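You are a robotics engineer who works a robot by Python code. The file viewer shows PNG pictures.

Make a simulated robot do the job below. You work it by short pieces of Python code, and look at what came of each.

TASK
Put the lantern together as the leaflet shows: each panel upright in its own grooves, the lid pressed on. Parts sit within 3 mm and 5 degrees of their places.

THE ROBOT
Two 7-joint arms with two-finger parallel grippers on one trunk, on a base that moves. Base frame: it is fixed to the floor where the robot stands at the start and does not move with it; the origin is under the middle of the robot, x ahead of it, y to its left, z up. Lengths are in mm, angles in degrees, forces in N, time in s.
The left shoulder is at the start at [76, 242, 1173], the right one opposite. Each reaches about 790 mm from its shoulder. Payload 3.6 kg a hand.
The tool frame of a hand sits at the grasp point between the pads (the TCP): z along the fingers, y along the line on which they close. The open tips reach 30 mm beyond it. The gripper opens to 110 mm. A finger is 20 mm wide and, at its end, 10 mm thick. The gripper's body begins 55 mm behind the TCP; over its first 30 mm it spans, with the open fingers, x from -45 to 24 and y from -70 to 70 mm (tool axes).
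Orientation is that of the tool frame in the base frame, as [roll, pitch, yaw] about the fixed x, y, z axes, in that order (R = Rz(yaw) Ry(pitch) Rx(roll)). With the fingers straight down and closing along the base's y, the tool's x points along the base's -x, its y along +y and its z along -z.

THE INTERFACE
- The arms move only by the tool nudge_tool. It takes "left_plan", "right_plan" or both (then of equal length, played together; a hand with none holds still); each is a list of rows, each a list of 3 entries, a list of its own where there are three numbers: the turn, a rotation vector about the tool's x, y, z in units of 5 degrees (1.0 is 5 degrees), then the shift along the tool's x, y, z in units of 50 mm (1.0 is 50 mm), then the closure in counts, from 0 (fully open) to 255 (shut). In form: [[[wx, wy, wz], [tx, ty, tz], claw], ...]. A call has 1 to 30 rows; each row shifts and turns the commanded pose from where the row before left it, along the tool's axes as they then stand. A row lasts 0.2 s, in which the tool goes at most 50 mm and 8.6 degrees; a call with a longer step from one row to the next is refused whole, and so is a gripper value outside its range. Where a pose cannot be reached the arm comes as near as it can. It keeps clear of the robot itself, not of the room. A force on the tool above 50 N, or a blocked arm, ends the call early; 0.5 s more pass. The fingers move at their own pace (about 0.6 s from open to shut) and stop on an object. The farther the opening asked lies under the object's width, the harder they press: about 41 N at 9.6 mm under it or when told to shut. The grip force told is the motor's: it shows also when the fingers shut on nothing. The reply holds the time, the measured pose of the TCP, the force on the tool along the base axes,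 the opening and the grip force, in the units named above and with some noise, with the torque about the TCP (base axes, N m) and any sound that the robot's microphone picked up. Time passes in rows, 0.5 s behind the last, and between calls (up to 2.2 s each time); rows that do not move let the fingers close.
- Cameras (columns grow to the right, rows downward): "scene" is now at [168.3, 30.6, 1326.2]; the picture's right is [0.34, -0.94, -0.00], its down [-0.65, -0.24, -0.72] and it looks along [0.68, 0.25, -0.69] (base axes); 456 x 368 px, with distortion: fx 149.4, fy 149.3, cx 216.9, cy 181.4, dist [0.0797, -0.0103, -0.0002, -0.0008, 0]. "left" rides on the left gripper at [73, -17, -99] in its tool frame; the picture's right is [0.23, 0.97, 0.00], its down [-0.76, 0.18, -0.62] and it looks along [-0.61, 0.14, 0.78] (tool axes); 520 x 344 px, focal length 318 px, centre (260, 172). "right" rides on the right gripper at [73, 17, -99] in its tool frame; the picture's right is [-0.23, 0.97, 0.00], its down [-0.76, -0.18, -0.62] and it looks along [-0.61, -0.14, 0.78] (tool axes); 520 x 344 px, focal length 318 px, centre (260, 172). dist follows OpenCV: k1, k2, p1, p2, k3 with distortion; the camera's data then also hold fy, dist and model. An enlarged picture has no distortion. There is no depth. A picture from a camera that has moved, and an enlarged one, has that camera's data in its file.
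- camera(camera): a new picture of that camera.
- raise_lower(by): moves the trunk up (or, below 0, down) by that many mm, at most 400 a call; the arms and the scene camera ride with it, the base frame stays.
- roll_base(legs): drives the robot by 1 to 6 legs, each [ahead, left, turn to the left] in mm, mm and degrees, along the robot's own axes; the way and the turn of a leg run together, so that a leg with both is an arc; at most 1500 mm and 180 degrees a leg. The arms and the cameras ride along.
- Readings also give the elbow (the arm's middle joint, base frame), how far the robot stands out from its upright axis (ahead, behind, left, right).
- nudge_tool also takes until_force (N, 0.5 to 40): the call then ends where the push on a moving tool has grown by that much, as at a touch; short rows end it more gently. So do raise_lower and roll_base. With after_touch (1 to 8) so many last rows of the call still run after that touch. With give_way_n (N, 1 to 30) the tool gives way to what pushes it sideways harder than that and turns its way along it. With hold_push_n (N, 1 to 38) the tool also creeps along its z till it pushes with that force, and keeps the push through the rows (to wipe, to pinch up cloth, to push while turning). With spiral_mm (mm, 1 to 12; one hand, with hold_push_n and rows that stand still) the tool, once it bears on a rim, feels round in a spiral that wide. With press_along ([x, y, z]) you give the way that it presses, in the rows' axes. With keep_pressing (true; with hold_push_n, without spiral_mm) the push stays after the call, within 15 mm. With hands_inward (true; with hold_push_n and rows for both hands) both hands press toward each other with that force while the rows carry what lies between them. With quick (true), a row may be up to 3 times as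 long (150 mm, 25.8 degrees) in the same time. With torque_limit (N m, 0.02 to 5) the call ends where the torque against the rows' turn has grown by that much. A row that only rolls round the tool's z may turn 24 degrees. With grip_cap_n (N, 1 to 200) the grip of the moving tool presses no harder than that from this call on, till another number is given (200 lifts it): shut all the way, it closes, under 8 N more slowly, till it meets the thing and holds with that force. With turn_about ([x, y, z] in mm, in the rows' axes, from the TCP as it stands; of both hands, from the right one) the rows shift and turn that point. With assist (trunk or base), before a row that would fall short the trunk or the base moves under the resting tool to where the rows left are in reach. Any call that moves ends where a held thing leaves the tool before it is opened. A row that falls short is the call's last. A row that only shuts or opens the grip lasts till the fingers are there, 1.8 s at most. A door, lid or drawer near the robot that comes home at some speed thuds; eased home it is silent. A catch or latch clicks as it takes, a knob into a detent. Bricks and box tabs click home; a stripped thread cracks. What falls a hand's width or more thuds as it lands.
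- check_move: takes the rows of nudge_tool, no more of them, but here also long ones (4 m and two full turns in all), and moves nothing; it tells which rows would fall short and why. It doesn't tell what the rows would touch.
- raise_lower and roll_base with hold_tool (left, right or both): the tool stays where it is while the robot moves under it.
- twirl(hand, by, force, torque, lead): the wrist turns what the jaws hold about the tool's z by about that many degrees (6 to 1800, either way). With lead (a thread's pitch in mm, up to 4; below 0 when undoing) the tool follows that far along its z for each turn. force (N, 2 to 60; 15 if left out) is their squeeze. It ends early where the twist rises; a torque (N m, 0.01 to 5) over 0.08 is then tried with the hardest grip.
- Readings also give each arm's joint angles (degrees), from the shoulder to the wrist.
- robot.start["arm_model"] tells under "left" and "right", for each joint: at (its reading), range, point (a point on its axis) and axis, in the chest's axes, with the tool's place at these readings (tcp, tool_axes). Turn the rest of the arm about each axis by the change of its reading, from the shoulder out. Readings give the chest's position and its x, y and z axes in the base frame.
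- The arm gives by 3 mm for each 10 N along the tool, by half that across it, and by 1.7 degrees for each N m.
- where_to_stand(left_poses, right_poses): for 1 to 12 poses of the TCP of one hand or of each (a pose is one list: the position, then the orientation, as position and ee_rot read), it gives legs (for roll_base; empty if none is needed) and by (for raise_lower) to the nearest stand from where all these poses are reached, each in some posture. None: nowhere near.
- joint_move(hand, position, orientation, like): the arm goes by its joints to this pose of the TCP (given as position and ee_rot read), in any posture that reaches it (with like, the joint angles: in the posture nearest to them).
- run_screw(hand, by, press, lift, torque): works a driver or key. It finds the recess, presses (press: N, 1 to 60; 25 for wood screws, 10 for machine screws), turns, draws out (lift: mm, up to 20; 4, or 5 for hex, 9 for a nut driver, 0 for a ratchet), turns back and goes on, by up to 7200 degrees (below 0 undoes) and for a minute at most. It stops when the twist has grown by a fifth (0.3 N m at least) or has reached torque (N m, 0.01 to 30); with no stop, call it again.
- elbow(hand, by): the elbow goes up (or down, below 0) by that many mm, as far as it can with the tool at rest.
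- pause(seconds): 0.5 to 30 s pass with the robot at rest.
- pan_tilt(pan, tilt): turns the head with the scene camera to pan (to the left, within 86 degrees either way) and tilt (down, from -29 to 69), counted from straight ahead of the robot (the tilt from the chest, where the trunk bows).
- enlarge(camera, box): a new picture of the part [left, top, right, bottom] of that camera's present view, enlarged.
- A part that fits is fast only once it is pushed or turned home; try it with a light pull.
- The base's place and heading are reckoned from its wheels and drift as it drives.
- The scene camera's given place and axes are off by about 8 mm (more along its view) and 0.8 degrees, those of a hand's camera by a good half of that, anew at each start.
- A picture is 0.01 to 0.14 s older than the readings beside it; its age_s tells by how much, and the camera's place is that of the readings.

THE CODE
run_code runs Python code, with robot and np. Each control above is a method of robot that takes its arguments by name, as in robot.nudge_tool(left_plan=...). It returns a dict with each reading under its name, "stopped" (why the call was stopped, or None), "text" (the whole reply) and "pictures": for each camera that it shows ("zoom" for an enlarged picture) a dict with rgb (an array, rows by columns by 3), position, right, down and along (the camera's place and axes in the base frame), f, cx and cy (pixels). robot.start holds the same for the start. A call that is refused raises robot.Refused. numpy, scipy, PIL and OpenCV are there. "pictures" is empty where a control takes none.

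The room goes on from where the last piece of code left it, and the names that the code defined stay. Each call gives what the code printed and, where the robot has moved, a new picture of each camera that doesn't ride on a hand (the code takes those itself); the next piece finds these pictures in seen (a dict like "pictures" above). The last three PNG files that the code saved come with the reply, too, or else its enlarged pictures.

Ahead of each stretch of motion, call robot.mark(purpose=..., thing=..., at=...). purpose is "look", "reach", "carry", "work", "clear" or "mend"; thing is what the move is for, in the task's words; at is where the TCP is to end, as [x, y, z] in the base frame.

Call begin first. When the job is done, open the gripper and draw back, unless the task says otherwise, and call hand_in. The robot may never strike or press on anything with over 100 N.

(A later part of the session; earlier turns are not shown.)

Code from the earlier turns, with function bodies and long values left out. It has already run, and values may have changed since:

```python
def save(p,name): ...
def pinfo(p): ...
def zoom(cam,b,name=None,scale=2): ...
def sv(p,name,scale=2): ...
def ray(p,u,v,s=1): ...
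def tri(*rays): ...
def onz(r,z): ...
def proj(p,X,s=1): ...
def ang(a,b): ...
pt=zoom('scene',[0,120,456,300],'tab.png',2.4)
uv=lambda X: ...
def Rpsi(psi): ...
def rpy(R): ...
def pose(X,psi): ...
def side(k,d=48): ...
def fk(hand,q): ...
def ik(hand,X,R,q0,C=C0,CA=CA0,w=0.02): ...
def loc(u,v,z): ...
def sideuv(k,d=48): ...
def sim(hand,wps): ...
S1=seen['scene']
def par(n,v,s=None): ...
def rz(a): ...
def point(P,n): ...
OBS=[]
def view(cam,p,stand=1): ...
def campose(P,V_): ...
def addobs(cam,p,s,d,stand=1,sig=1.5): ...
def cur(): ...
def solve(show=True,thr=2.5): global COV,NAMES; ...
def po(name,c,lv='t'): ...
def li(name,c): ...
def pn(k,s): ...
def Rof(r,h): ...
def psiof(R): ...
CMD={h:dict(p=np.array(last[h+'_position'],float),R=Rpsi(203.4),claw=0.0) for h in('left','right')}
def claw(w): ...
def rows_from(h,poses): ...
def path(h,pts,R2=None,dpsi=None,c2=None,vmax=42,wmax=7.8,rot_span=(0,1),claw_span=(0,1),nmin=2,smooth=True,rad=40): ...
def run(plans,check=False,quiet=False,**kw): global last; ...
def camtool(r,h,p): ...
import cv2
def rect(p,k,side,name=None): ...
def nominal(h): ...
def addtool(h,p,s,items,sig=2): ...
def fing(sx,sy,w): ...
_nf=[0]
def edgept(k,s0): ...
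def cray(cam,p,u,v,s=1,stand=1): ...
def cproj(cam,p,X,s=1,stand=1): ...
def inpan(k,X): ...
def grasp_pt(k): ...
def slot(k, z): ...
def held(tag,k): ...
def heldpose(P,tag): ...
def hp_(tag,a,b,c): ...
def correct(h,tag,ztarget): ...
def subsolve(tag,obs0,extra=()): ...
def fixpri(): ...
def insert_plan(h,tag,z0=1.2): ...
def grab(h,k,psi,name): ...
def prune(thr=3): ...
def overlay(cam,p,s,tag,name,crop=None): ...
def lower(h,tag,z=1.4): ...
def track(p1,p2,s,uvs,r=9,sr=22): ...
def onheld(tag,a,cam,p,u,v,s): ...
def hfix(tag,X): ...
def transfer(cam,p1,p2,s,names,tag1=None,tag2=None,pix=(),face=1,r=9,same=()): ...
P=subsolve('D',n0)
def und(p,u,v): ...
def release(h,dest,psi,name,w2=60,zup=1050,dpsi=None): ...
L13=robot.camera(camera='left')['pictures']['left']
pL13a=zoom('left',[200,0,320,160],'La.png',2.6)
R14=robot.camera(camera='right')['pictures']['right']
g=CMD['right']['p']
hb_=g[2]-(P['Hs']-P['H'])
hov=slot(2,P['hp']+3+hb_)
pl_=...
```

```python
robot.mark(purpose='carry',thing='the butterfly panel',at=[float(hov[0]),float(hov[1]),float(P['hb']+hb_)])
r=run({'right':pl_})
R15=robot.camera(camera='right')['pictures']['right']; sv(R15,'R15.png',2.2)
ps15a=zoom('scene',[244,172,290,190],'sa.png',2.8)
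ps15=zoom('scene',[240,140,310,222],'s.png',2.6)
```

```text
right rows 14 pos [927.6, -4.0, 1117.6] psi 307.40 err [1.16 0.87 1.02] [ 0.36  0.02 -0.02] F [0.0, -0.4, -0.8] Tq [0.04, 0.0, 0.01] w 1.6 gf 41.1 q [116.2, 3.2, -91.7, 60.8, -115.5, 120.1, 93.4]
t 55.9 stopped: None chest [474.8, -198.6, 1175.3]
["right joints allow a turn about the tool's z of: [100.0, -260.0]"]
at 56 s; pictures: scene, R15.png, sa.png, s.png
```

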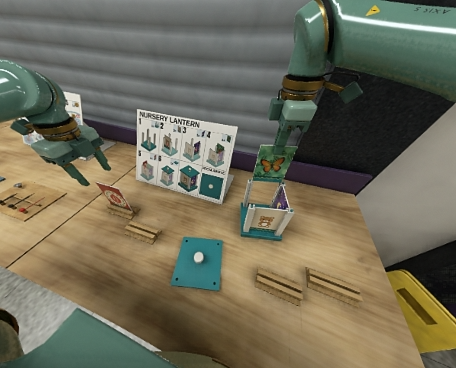

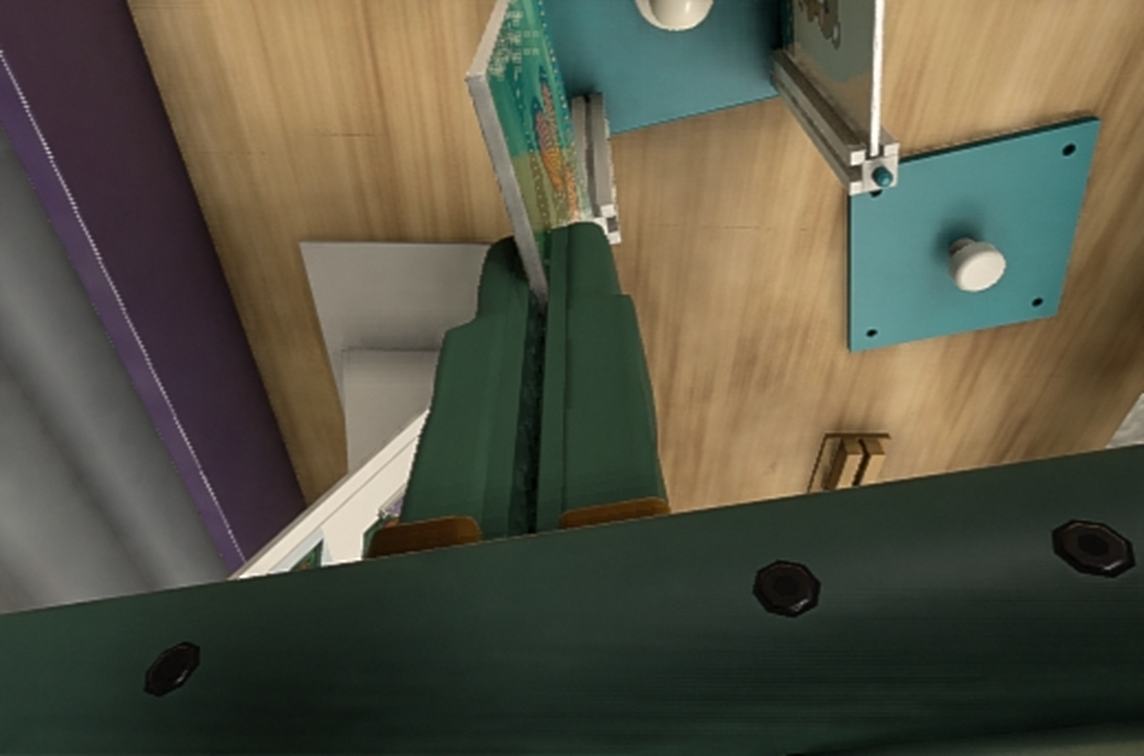

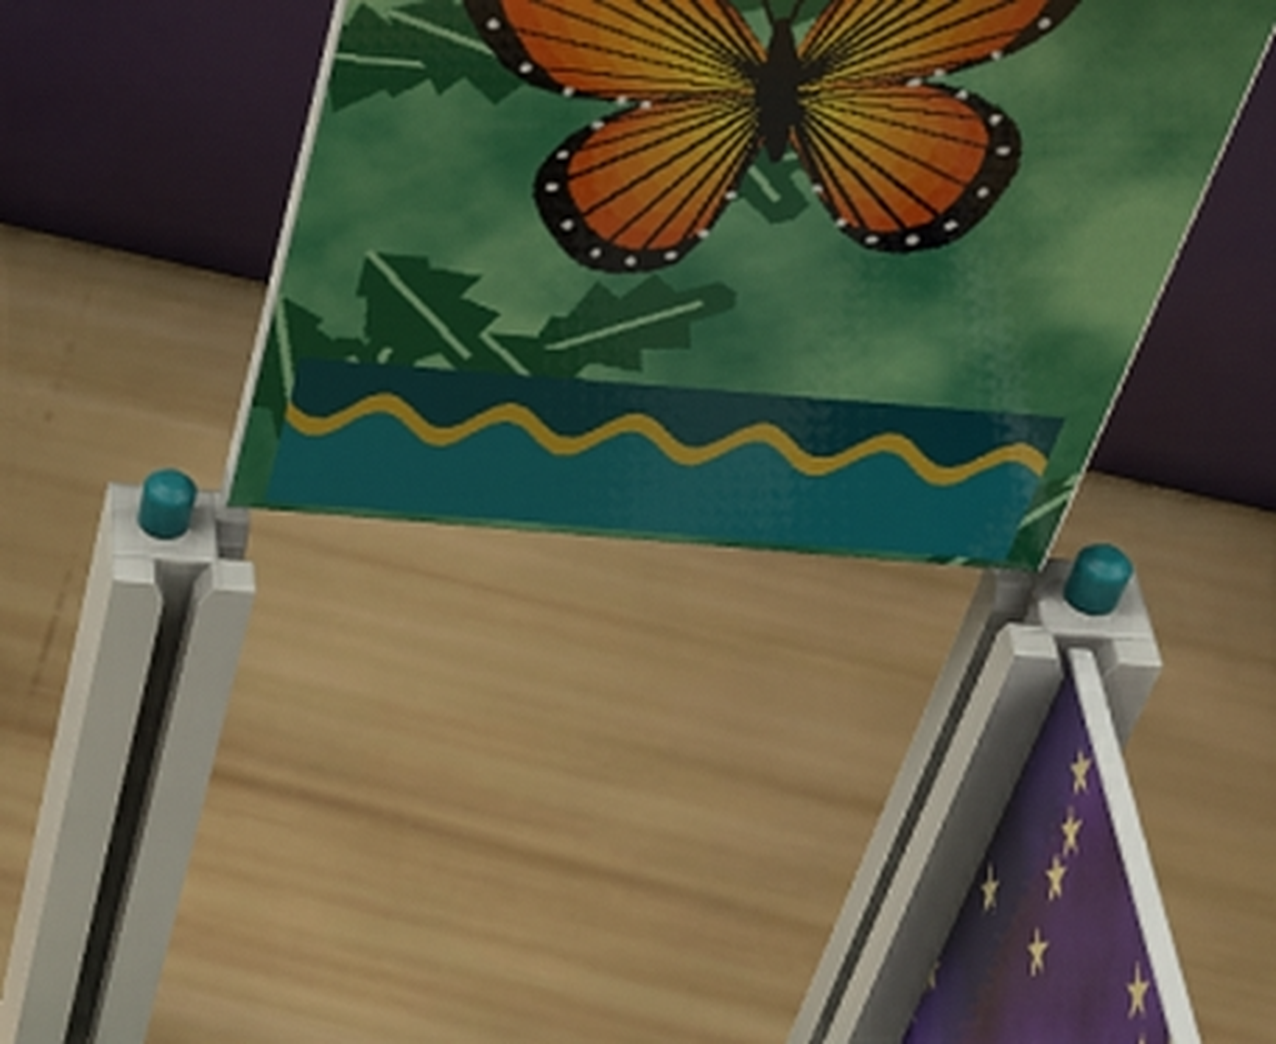

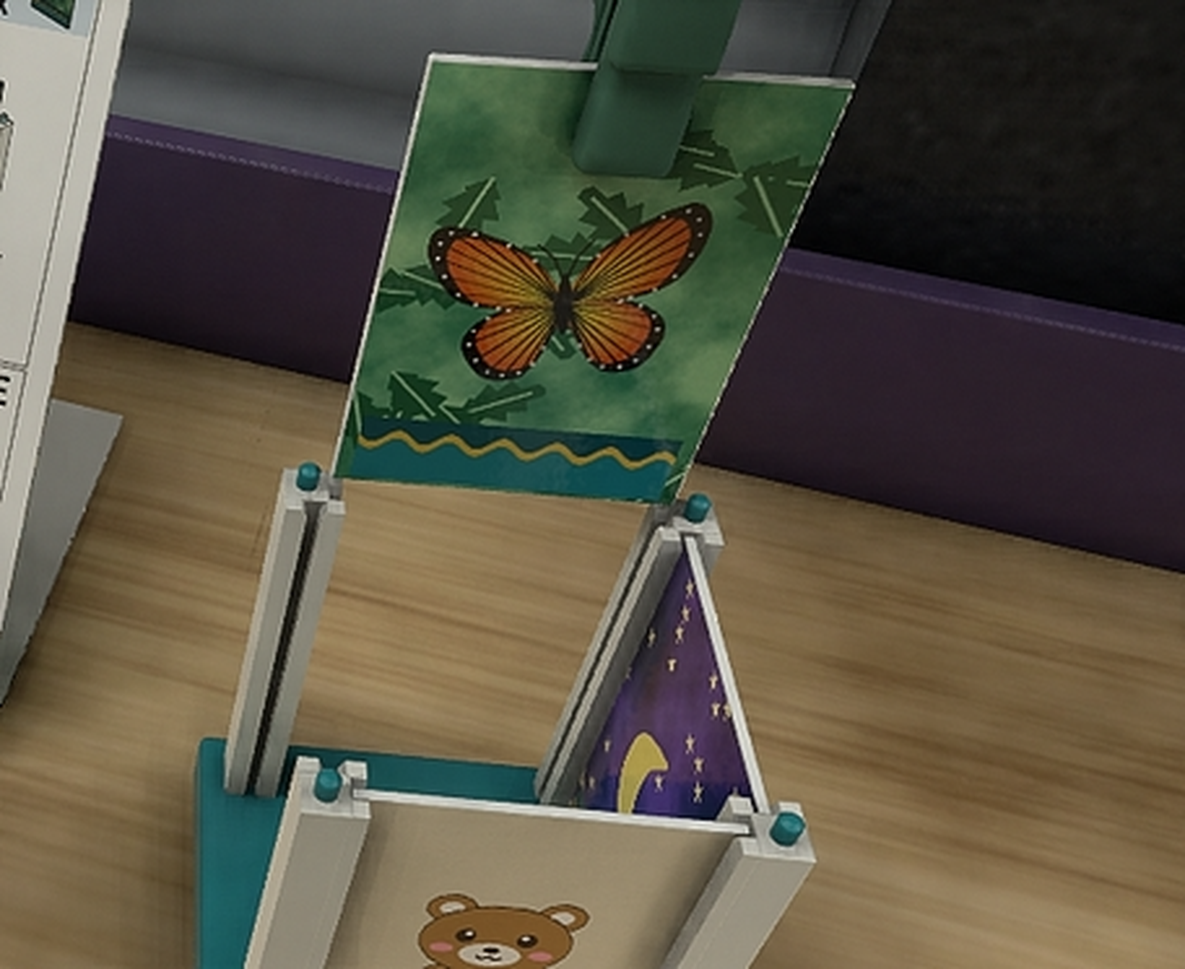

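```python
pR15a=zoom('right',[200,0,300,135],'Ra.png',2.6)
pR15b=zoom('right',[340,20,510,165],'Rb.png',2.6)
```

```text
at 56 s; pictures: Ra.png, Rb.png
```

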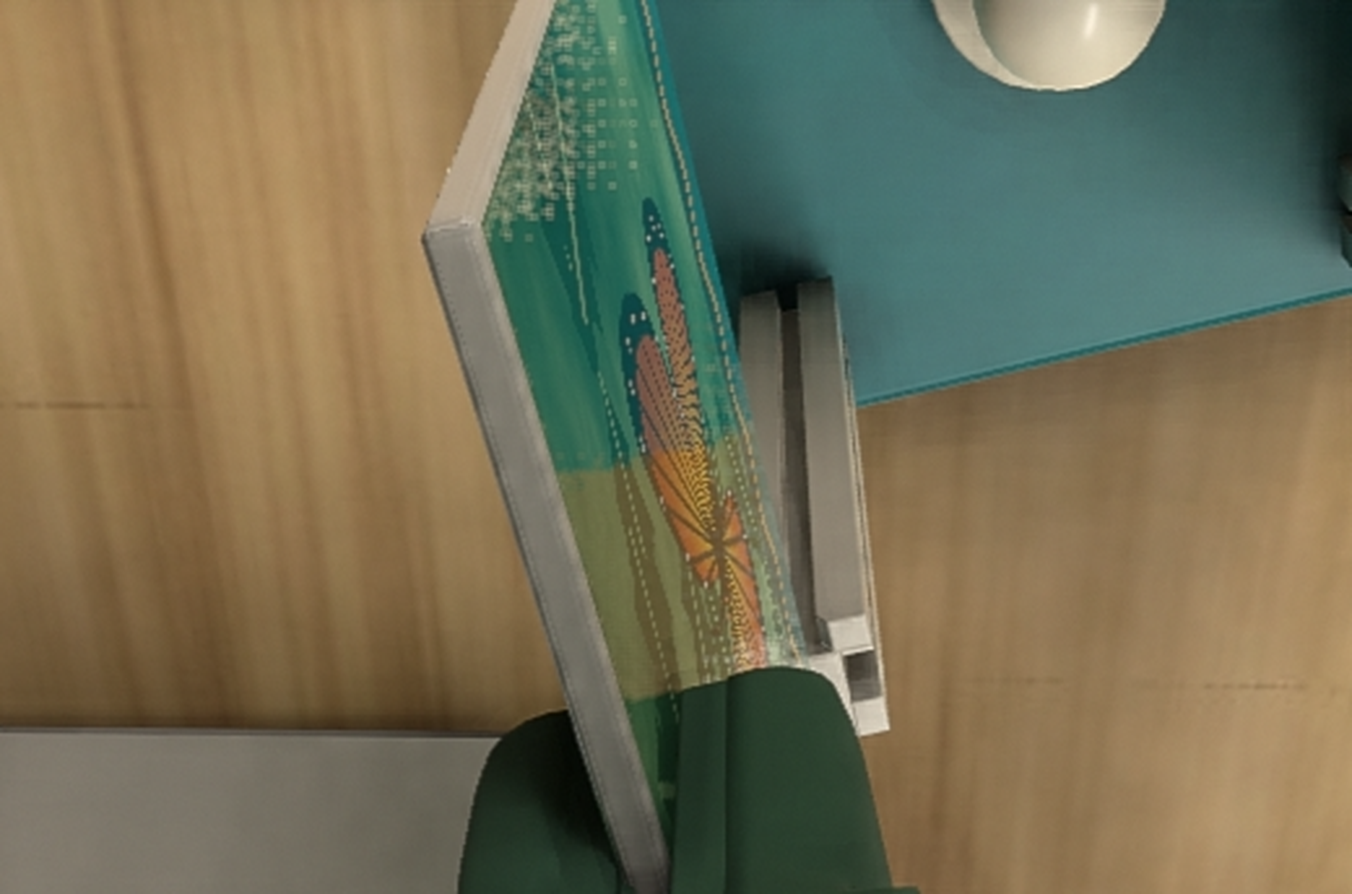

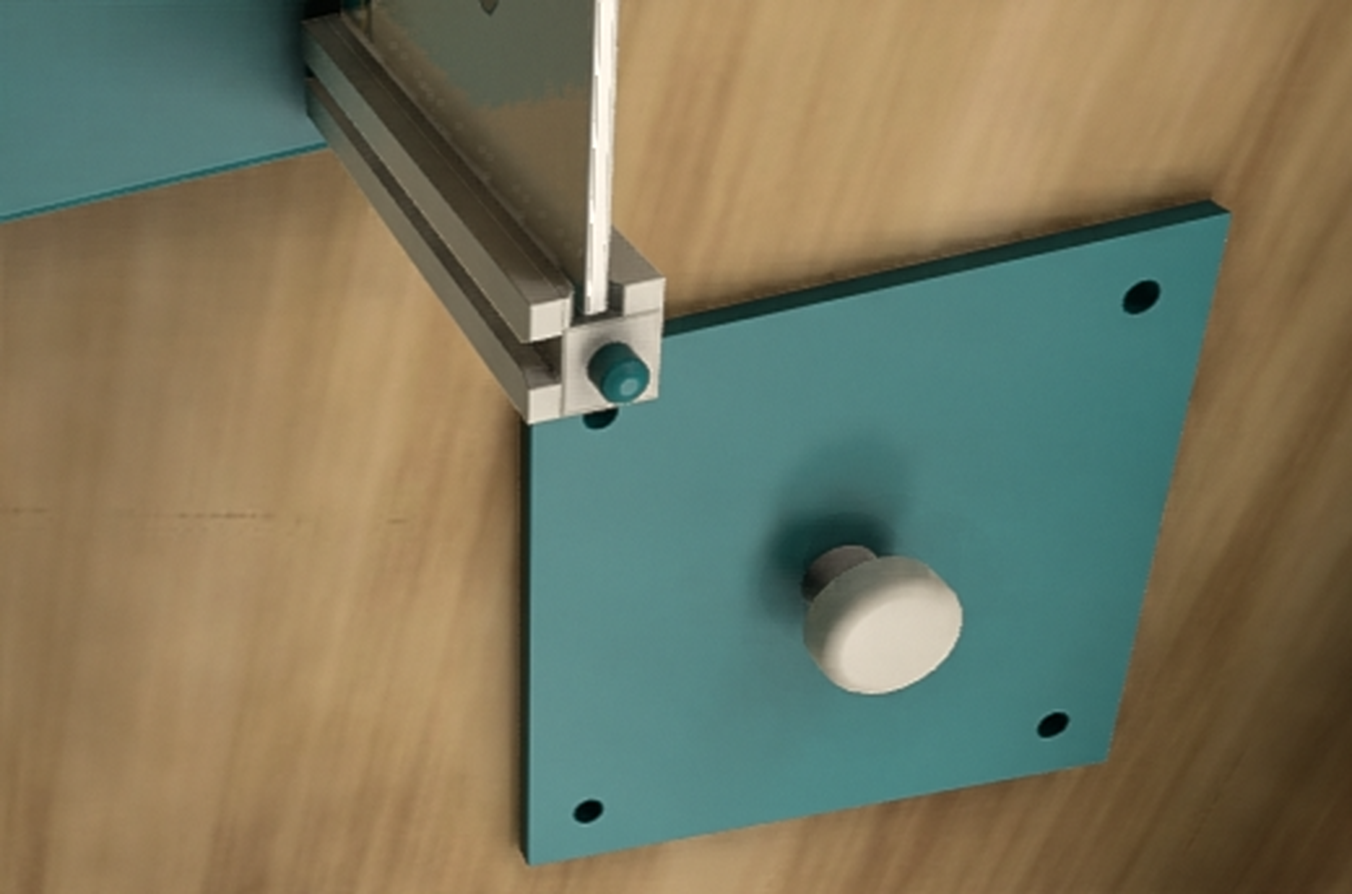

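```python
n0=len(OBS); NF0=_nf[0]; held('E',2)
addobs('scene',ps15a,2.8,[(hp_('E',1,'R','bot'),(228,506)),(hp_('E',1,'L','bot'),(1039,571)),(hp_('E',1,'bR','bh'),(301,358)),(hp_('E',1,'bL','bh'),(1064,417)),(hp_('E',1,'bR','bb'),(265,501)),(hp_('E',1,'bL','bb'),(1004,560)),(hp_('E',-1,'R',70),(335,1)),(hp_('E',1,'L',70),(1274,37)),
 (po('BL','oo'),(107,484)),(po('BL','io'),(113,582)),(po('BL','ii'),(254,591)),(po('BR','ii'),(1014,656)),(po('BR','io'),(1162,667))])
addobs('scene',ps15,2.6,[(hp_('E',-1,'R','top'),(430,53)),(hp_('E',1,'L','top'),(853,87)),(po('FL','io'),(297,758)),(po('FL','oo'),(298,814)),(po('FL','oi'),(370,817)),(po('FR','oo'),(816,860)),(po('FR','oi'),(743,852)),(po('FR','io'),(801,804))])
addobs('right',pR15a,2.6,[(hp_('E',1,'L','top'),(479,224)),(hp_('E',-1,'L','top'),(423,235)),(hp_('E',-1,'L',90),(521,1)),(hp_('E',1,'L',90),(557,1)),(hp_('E',-1,10,'top'),(568,708)),(hp_('E',1,-44,'bot'),(810,666)),
 (po('BL','ii'),(864,615)),(po('BL','io'),(889,729)),(po('BL','ii','b'),(830,277)),(po('BL','oi','b'),(741,297))])
addobs('right',pR15b,2.6,{po('FL','ii'):(531,305),po('FL','oi'):(665,277),po('FL','oo'):(658,399),po('FL','io'):(529,422),po('FL','og'):(663,309),po('FL','ii','b'):(304,22),po('FL','io','b'):(308,116),li('FR','h'):(1141,297),li('FL','h'):(1053,725),li('BL','h'):(588,811),li('FR','c'):(1229,213),li('FL','c'):(1108,761),li('BL','c'):(529,865)})
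fixpri(); P=subsolve('E',n0)
overlay('scene',ps15a,2.8,'E','o1.png')
```

```text
rms 0.76
E_n=-0.80±0.19; E_e=-0.75±0.14; E_z=6.07±0.23; E_yaw=-0.13±0.13; E_roll=-0.08±0.08; E_tilt=0.04±0.09; v17_t0=0.36±0.48; v17_r0=-0.00±0.06; v17_t1=0.01±0.50; v17_r1=-0.04±0.06; v17_t2=-0.34±0.44; v17_r2=0.02±0.06; v18_t0=-0.03±0.20; v18_r0=0.04±0.04; v18_t1=0.07±0.21; v18_r1=0.01±0.03; v18_t2=0.50±0.30; v18_r2=-0.04±0.04
at 56 s; pictures: o1.png
```

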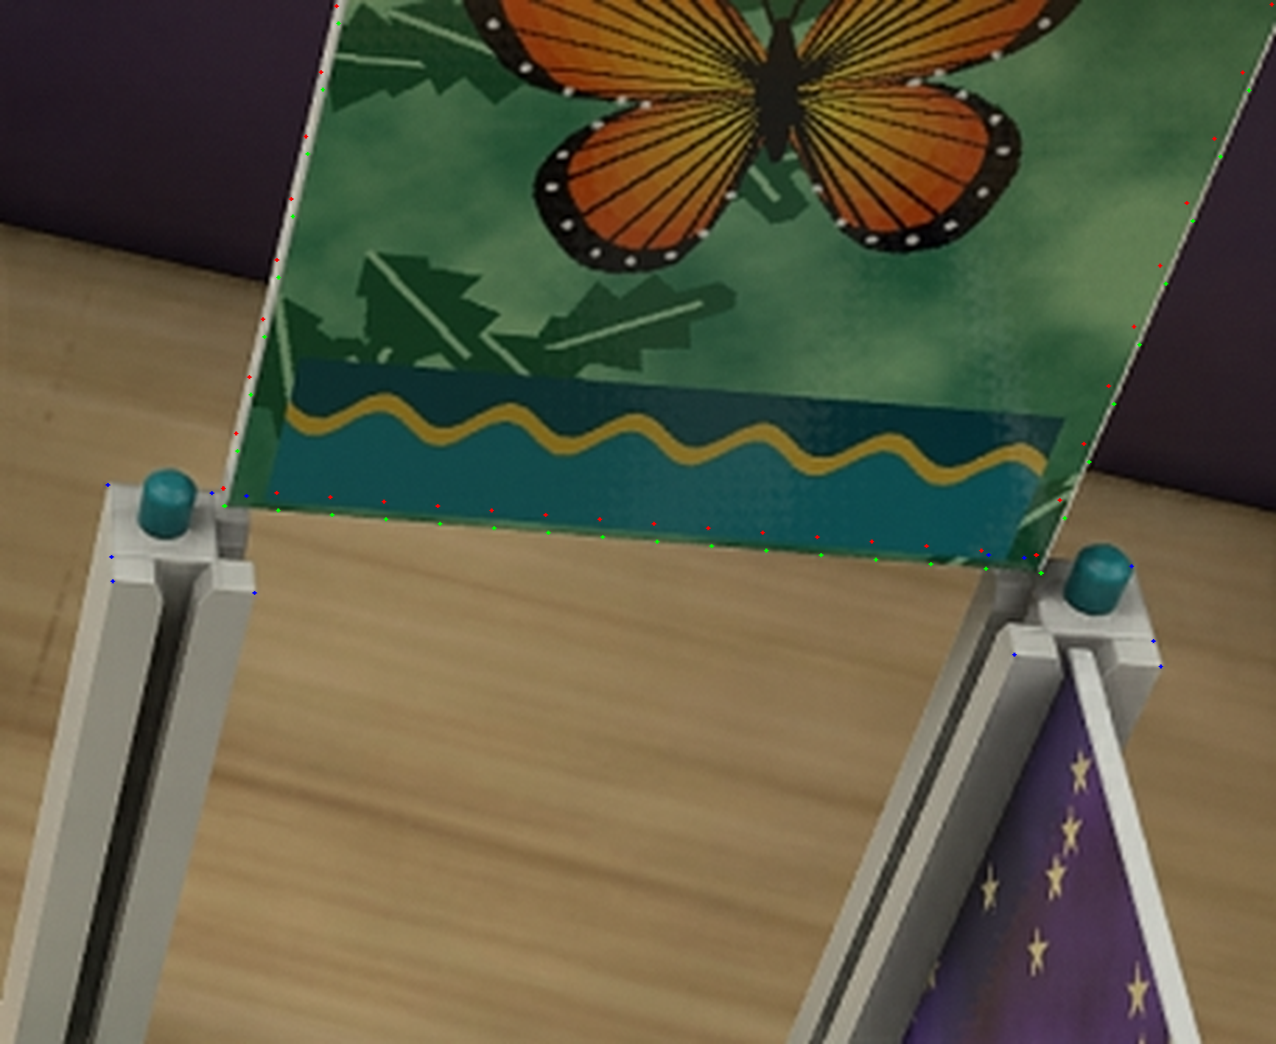

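```python
r=lower('right','E',1.8)
ps16a=zoom('scene',[244,172,290,190],'sa.png',2.8)
ps16=zoom('scene',[240,140,310,222],None)
pR16a=zoom('right',[200,0,300,135],None)
pR16b=zoom('right',[340,20,510,165],None)
n0=len(OBS); NF0=_nf[0]; held('F',2)
transfer('scene',ps15a,ps16a,2.8,[po('BL','oo'),po('BL','io'),po('BL','ii'),po('BR','ii'),po('BR','io')],'E','F',[(372,255),(465,355),(700,303),(552,187),(630,260),(777,150),(1003,150),(911,240),(1030,455),(300,410)],face=1,r=8)
transfer('scene',ps15,ps16,2.6,[po('FL','oo'),po('FR','oo'),po('FL','oi')],'E','F',[(490,185),(700,215),(440,240),(765,190)],face=1,r=8)
transfer('right',pR15a,pR16a,2.6,[po('BL','ii'),po('BL','ii','b')],'E','F',same=[(0,45,129),(0,0,129),(0,-45,0),(0,20,0)],r=7)
transfer('right',pR15b,pR16b,2.6,[po('FL',c) for c in('io','ii','oo','oi','og')]+[po('FL','ii','b'),li('FR','h'),li('FL','h'),li('BL','h'),li('FR','c'),li('BL','c')])
fixpri(); P=subsolve('F',n0)
```

```text
step [-0.22 -0.88 -4.27]
right rows 2 pos [926.0, -4.3, 1114.9] psi 307.30 err [-0.22  1.46  2.59] [ 0.44  0.04 -0.25] F [-0.3, 0.1, -0.4] Tq [0.03, -0.01, -0.02] w 1.6 gf 41.0 q [115.8, 3.5, -91.6, 61.6, -115.6, 119.7, 94.1]
t 56.6 stopped: None chest [474.9, -198.7, 1175.3]
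["right joints allow a turn about the tool's z of: [100.0, -260.0]"]
by readings n,e,z: [ 0.65 -1.49  3.37] rot [-0.08  0.04 -0.23]
rms 0.59
  big v19 scene Ffix[  1.  36. 101.] [-0.65 -2.16]
  big v20 right ('post', -1, 1, 'og', 't') [-0.25  3.39]
F_n=-0.01±0.10; F_e=-0.36±0.08; F_z=2.01±0.11; F_yaw=-0.19±0.08; F_roll=-0.09±0.04; F_tilt=0.02±0.05; v19_t0=0.08±0.43; v19_r0=-0.01±0.06; v19_t1=-0.01±0.47; v19_r1=0.01±0.05; v19_t2=-0.11±0.37; v19_r2=0.01±0.04; v20_t0=-0.47±0.13; v20_r0=-0.01±0.03; v20_t1=1.01±0.15; v20_r1=0.12±0.02; v20_t2=0.03±0.15; v20_r2=-0.03±0.03
at 57 s; pictures: scene, sa.png
```

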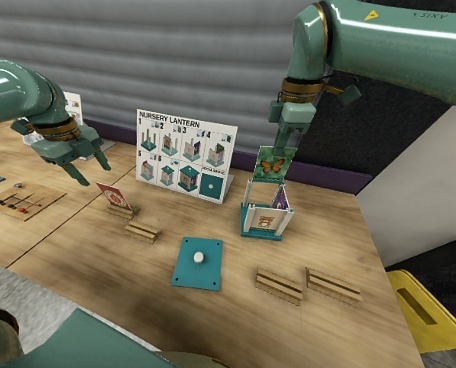

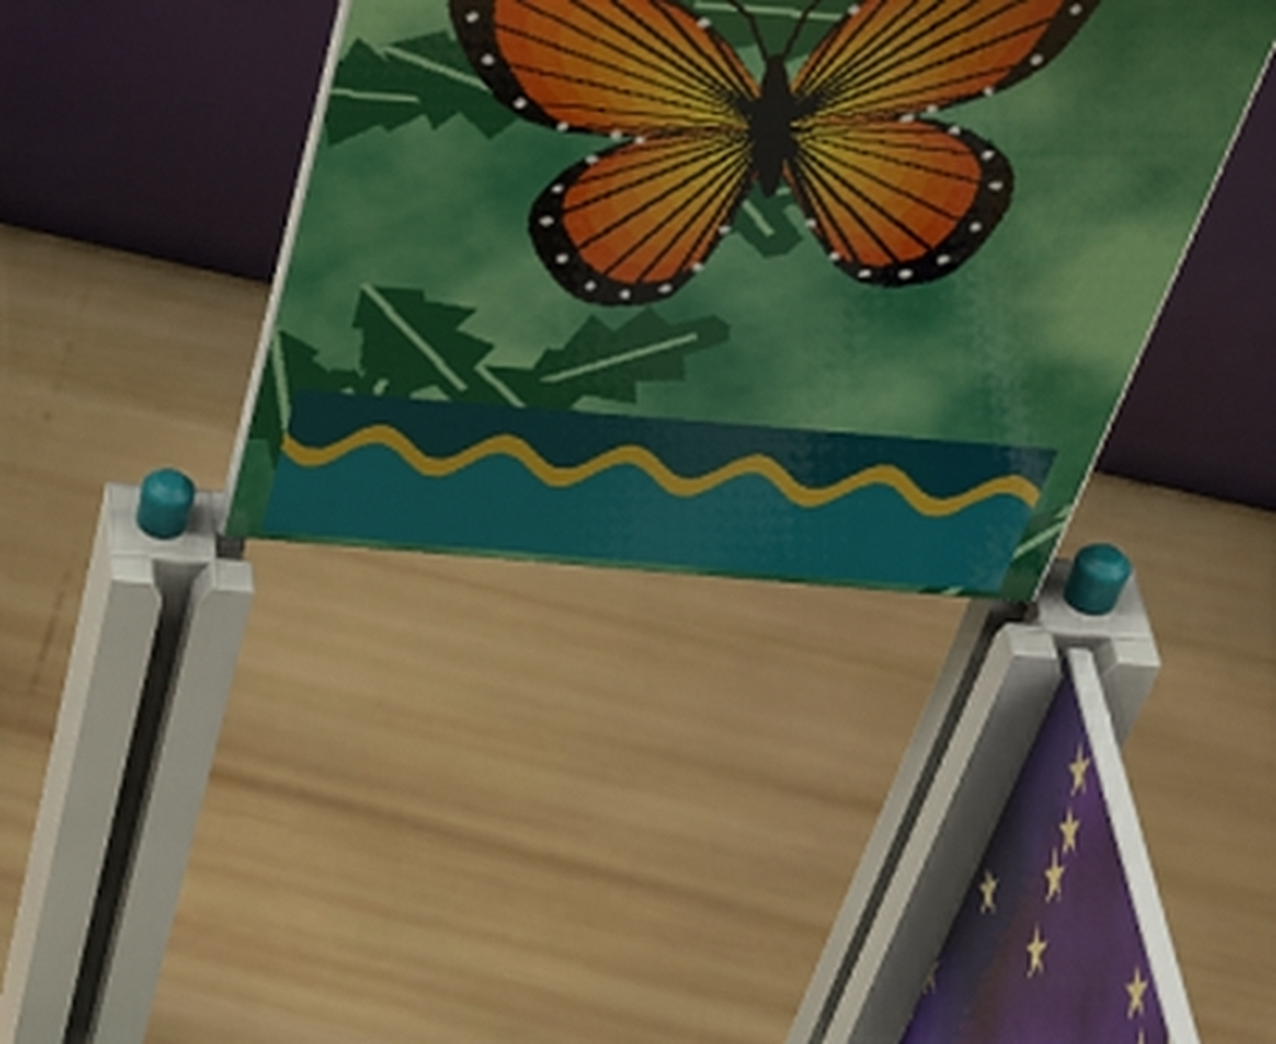

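```python
def insert_plan(h,tag,z0=1.2):
    p2,R2=correct(h,tag,z0); c=CMD[h]['claw']; D=P['hp']-P['hb']+z0
    ds=[0,1.5,3,5,8]+list(np.linspace(8,D-6,10)[1:])+[D-3.5,D-1.5,D,D+1.0]
    return [(p2-np.array([0,0,d]),R2,c) for d in ds]
pl_=insert_plan('right','F',z0=1.2); print(pl_[0][0]-CMD['right']['p'],pl_[-1][0])
r=run({'right':pl_},until_force=6)
ps17=zoom('scene',[232,165,316,245],'sa.png',2.8)
R17=robot.camera(camera='right')['pictures']['right']; sv(R17,'R17.png',2.2)
```

```text
[ 0.13 -0.1  -0.8 ] [926.34  -5.86 978.95]
right rows 18 pos [927.8, -5.1, 982.4] psi 307.70 err [1.46 0.76 3.45] [ 0.08  0.5  -0.04] F [-1.5, -0.6, 1.0] Tq [-0.06, -0.07, -0.05] w 1.6 gf 40.9 q [101.2, 5.5, -93.3, 67.7, -120.4, 106.6, 103.9]
t 63.8 stopped: stopped in row 18 (right hand): the force on the tool changed by as much as was asked; the commanded pose now lies on the row's line, as far along as the tool got chest [474.5, -199.0, 1175.3]
["right joints allow a turn about the tool's z of: [80.0, -280.0]", "stopped in row 18 (right hand): the force on the tool changed by as much as was asked; the commanded pose now lies on the row's line, as far along as the tool got"]
at 64 s; pictures: scene, sa.png, R17.png
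```

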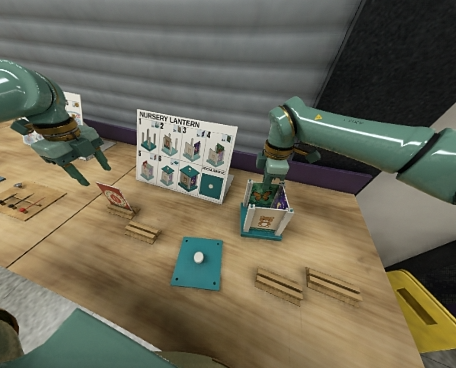

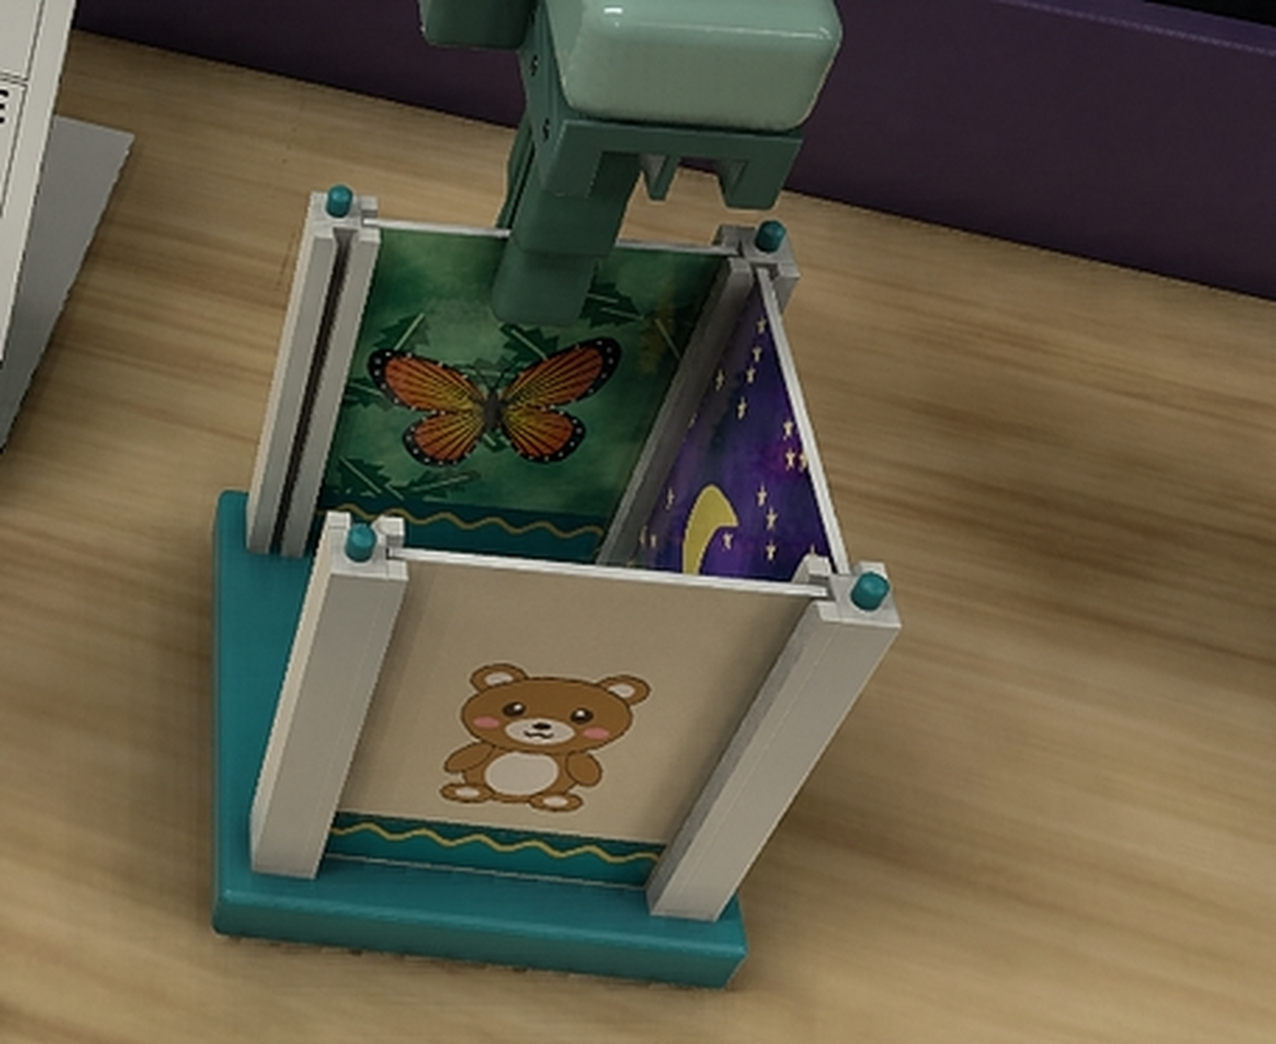

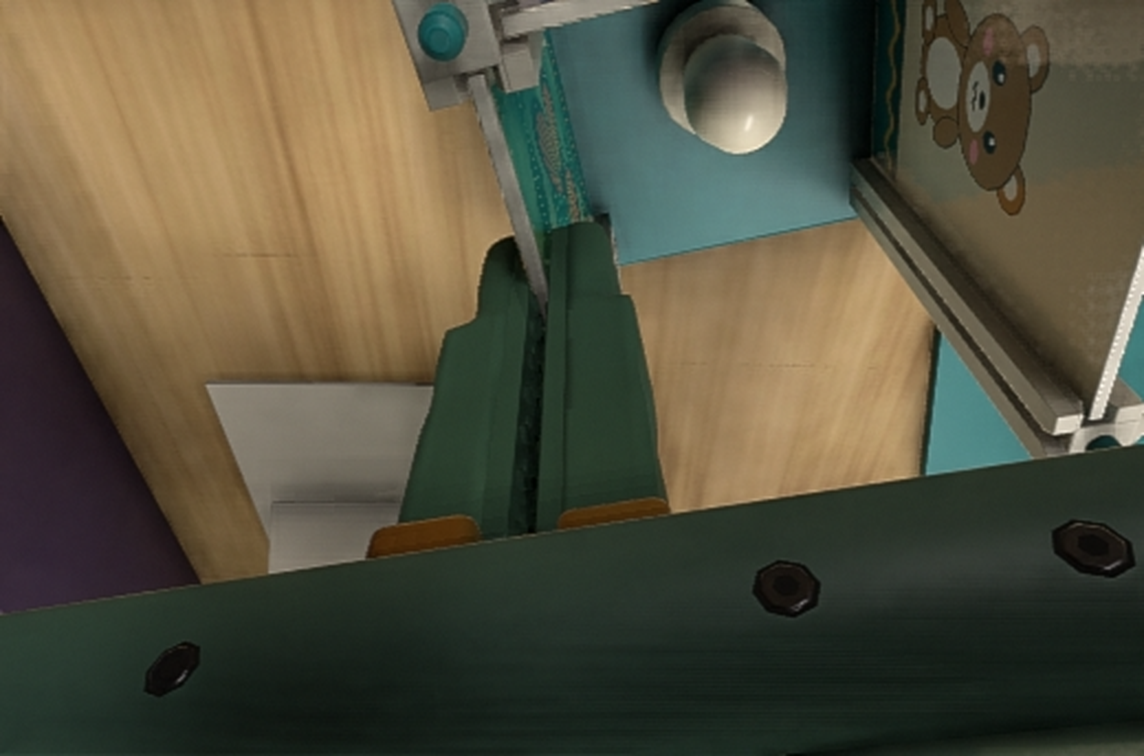

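```python
CMD['right']['p'][2]=980.2
park=np.array([P['Lx'],P['Ly'],1170])+rz(P['La'])@np.array([10,-220,0]); print(park)
r=release('right',park,270+P['La'],'the butterfly panel',w2=90,zup=1055)
R18=robot.camera(camera='right')['pictures']['right']; sv(R18,'R18.png',2.2)
ps18=zoom('scene',[230,174,304,246],'sa.png',2.6)
P=solve(show=False); print(grasp_pt('pom'))
```

```text
[1028.37 -203.9  1170.  ]
11 rows: every row is in reach
right rows 11 pos [1030.1, -205.0, 1170.2] psi 307.60 err [ 1.73 -1.1   0.2 ] [0.48 0.37 0.18] F [-0.5, -0.6, -0.9] Tq [-0.01, 0.01, -0.02] w 90.0 gf 0.1 q [126.4, 31.8, -100.7, 70.9, -113.5, 125.9, 70.5]
t 66.7 stopped: None chest [474.9, -199.1, 1175.3]
["right joints allow a turn about the tool's z of: [120.0, -240.0]"]
[570.09 367.23 964.85]
at 67 s; pictures: scene, R18.png, sa.png
```

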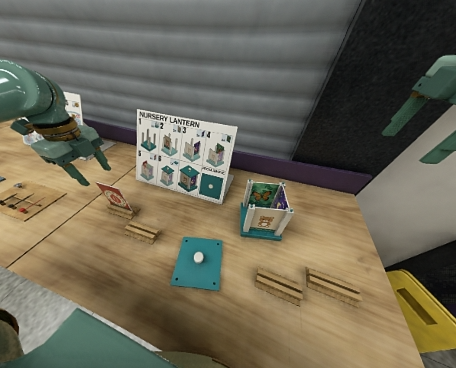

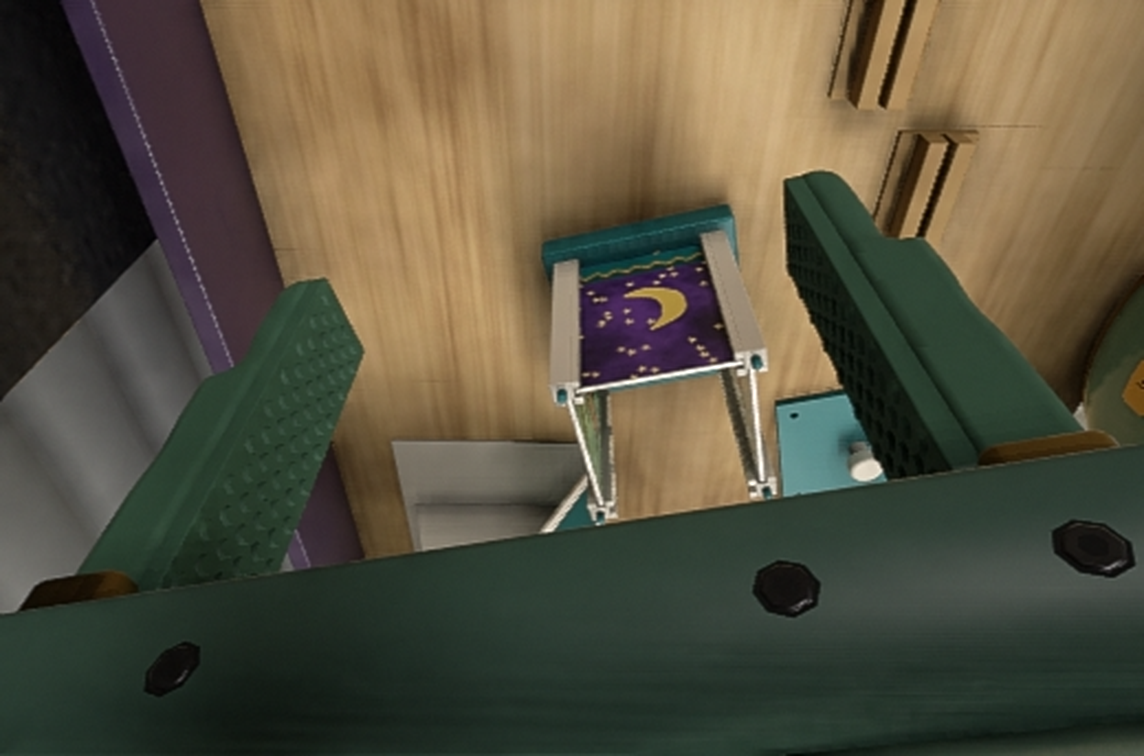

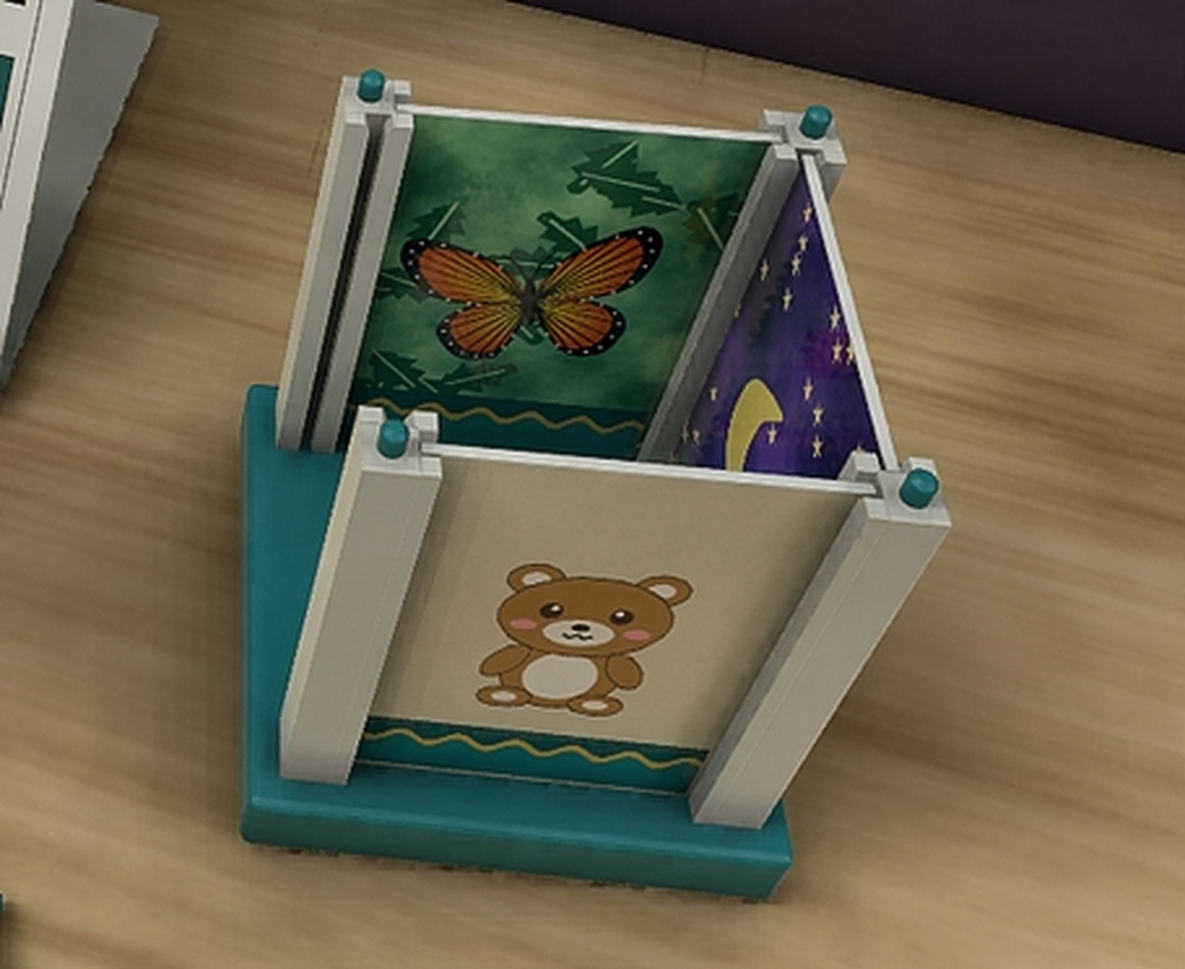

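```python
r=grab('left','pom',90+P['poma'],'the pomegranate panel')
L19=robot.camera(camera='left')['pictures']['left']; sv(L19,'L19.png',1.6)
g=CMD['left']['p']; hb_=g[2]-(P['Hs']-P['H'])
hov=slot(3,P['hp']+4+hb_); print(hov,hb_)
pl_=path('left',[np.array([g[0],g[1],1142]),np.array([hov[0],hov[1],1142]),hov],Rpsi(P['La']),rot_span=(0.15,0.8),vmax=40,rad=100)
print(np.array([x[0] for x in pl_]))
r=run({'left':pl_},check=True)
```

```text
left rows 7 pos [570.5, 368.9, 963.4] psi 114.00 err [ 0.41  1.67 -1.45] [ 0.08 -0.18 -0.27] F [-0.4, 0.4, -0.6] Tq [-0.03, -0.02, 0.02] w 1.7 gf 40.8 q [96.7, 93.2, -91.0, 113.7, 121.5, -104.5, -36.0]
t 69.0 stopped: None chest [474.9, -198.8, 1175.3]
["left joints allow a turn about the tool's z of: [130.0, -200.0]"]
[ 856.47    4.39 1117.21] 138.06130283600055
[[ 570.09  367.23  978.23]
 [ 570.09  367.23 1006.9 ]
 [ 570.09  367.23 1045.12]
 [ 572.21  364.53 1083.08]
 [ 583.36  350.41 1116.32]
 [ 603.5   324.89 1135.68]
 [ 626.82  295.35 1141.64]
 [ 650.49  265.36 1142.  ]
 [ 674.17  235.36 1142.  ]
 [ 697.85  205.35 1142.  ]
 [ 721.54  175.35 1142.  ]
 [ 745.22  145.35 1142.  ]
 [ 768.9   115.35 1142.  ]
 [ 792.58   85.34 1142.  ]
 [ 816.26   55.35 1141.52]
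 [ 839.88   25.41 1139.07]
 [ 856.25    4.67 1130.52]
 [ 856.47    4.39 1117.21]]
18 rows: every row is in reach
at 69 s; pictures: scene, L19.png
```

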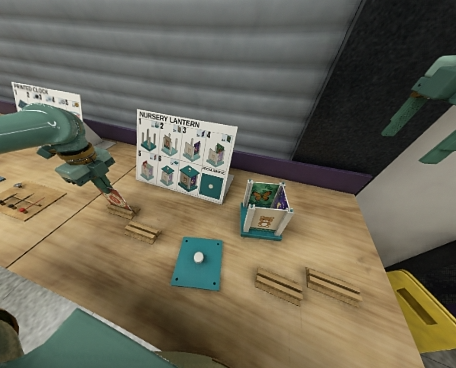

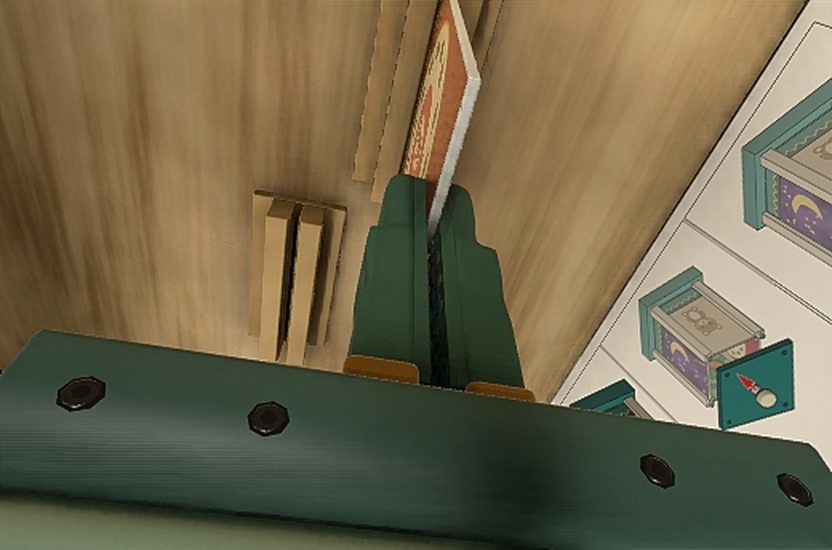

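```python
robot.mark(purpose='carry',thing='the pomegranate panel',at=[float(hov[0]),float(hov[1]),float(P['hb']+hb_)])
r=run({'left':pl_})
pR20=zoom('right',[240,150,370,245],'Ra.png',2.6)
ps20a=zoom('scene',[236,172,272,212],'sa.png',2.8)
ps20b=zoom('scene',[240,138,276,178],'sb.png',2.4)
```

```text
left rows 18 pos [855.4, 3.2, 1118.7] psi 37.10 err [-1.07 -1.19  1.49] [-0.24 -0.18 -0.31] F [0.5, -0.4, -0.1] Tq [0.02, -0.01, -0.03] w 1.7 gf 41.3 q [111.1, 15.1, -80.8, 86.5, 146.9, -128.4, -46.7]
t 73.0 stopped: None chest [475.6, -198.9, 1174.2]
["left joints allow a turn about the tool's z of: [150.0, -250.0]"]
at 73 s; pictures: scene, Ra.png, sa.png, sb.png
```

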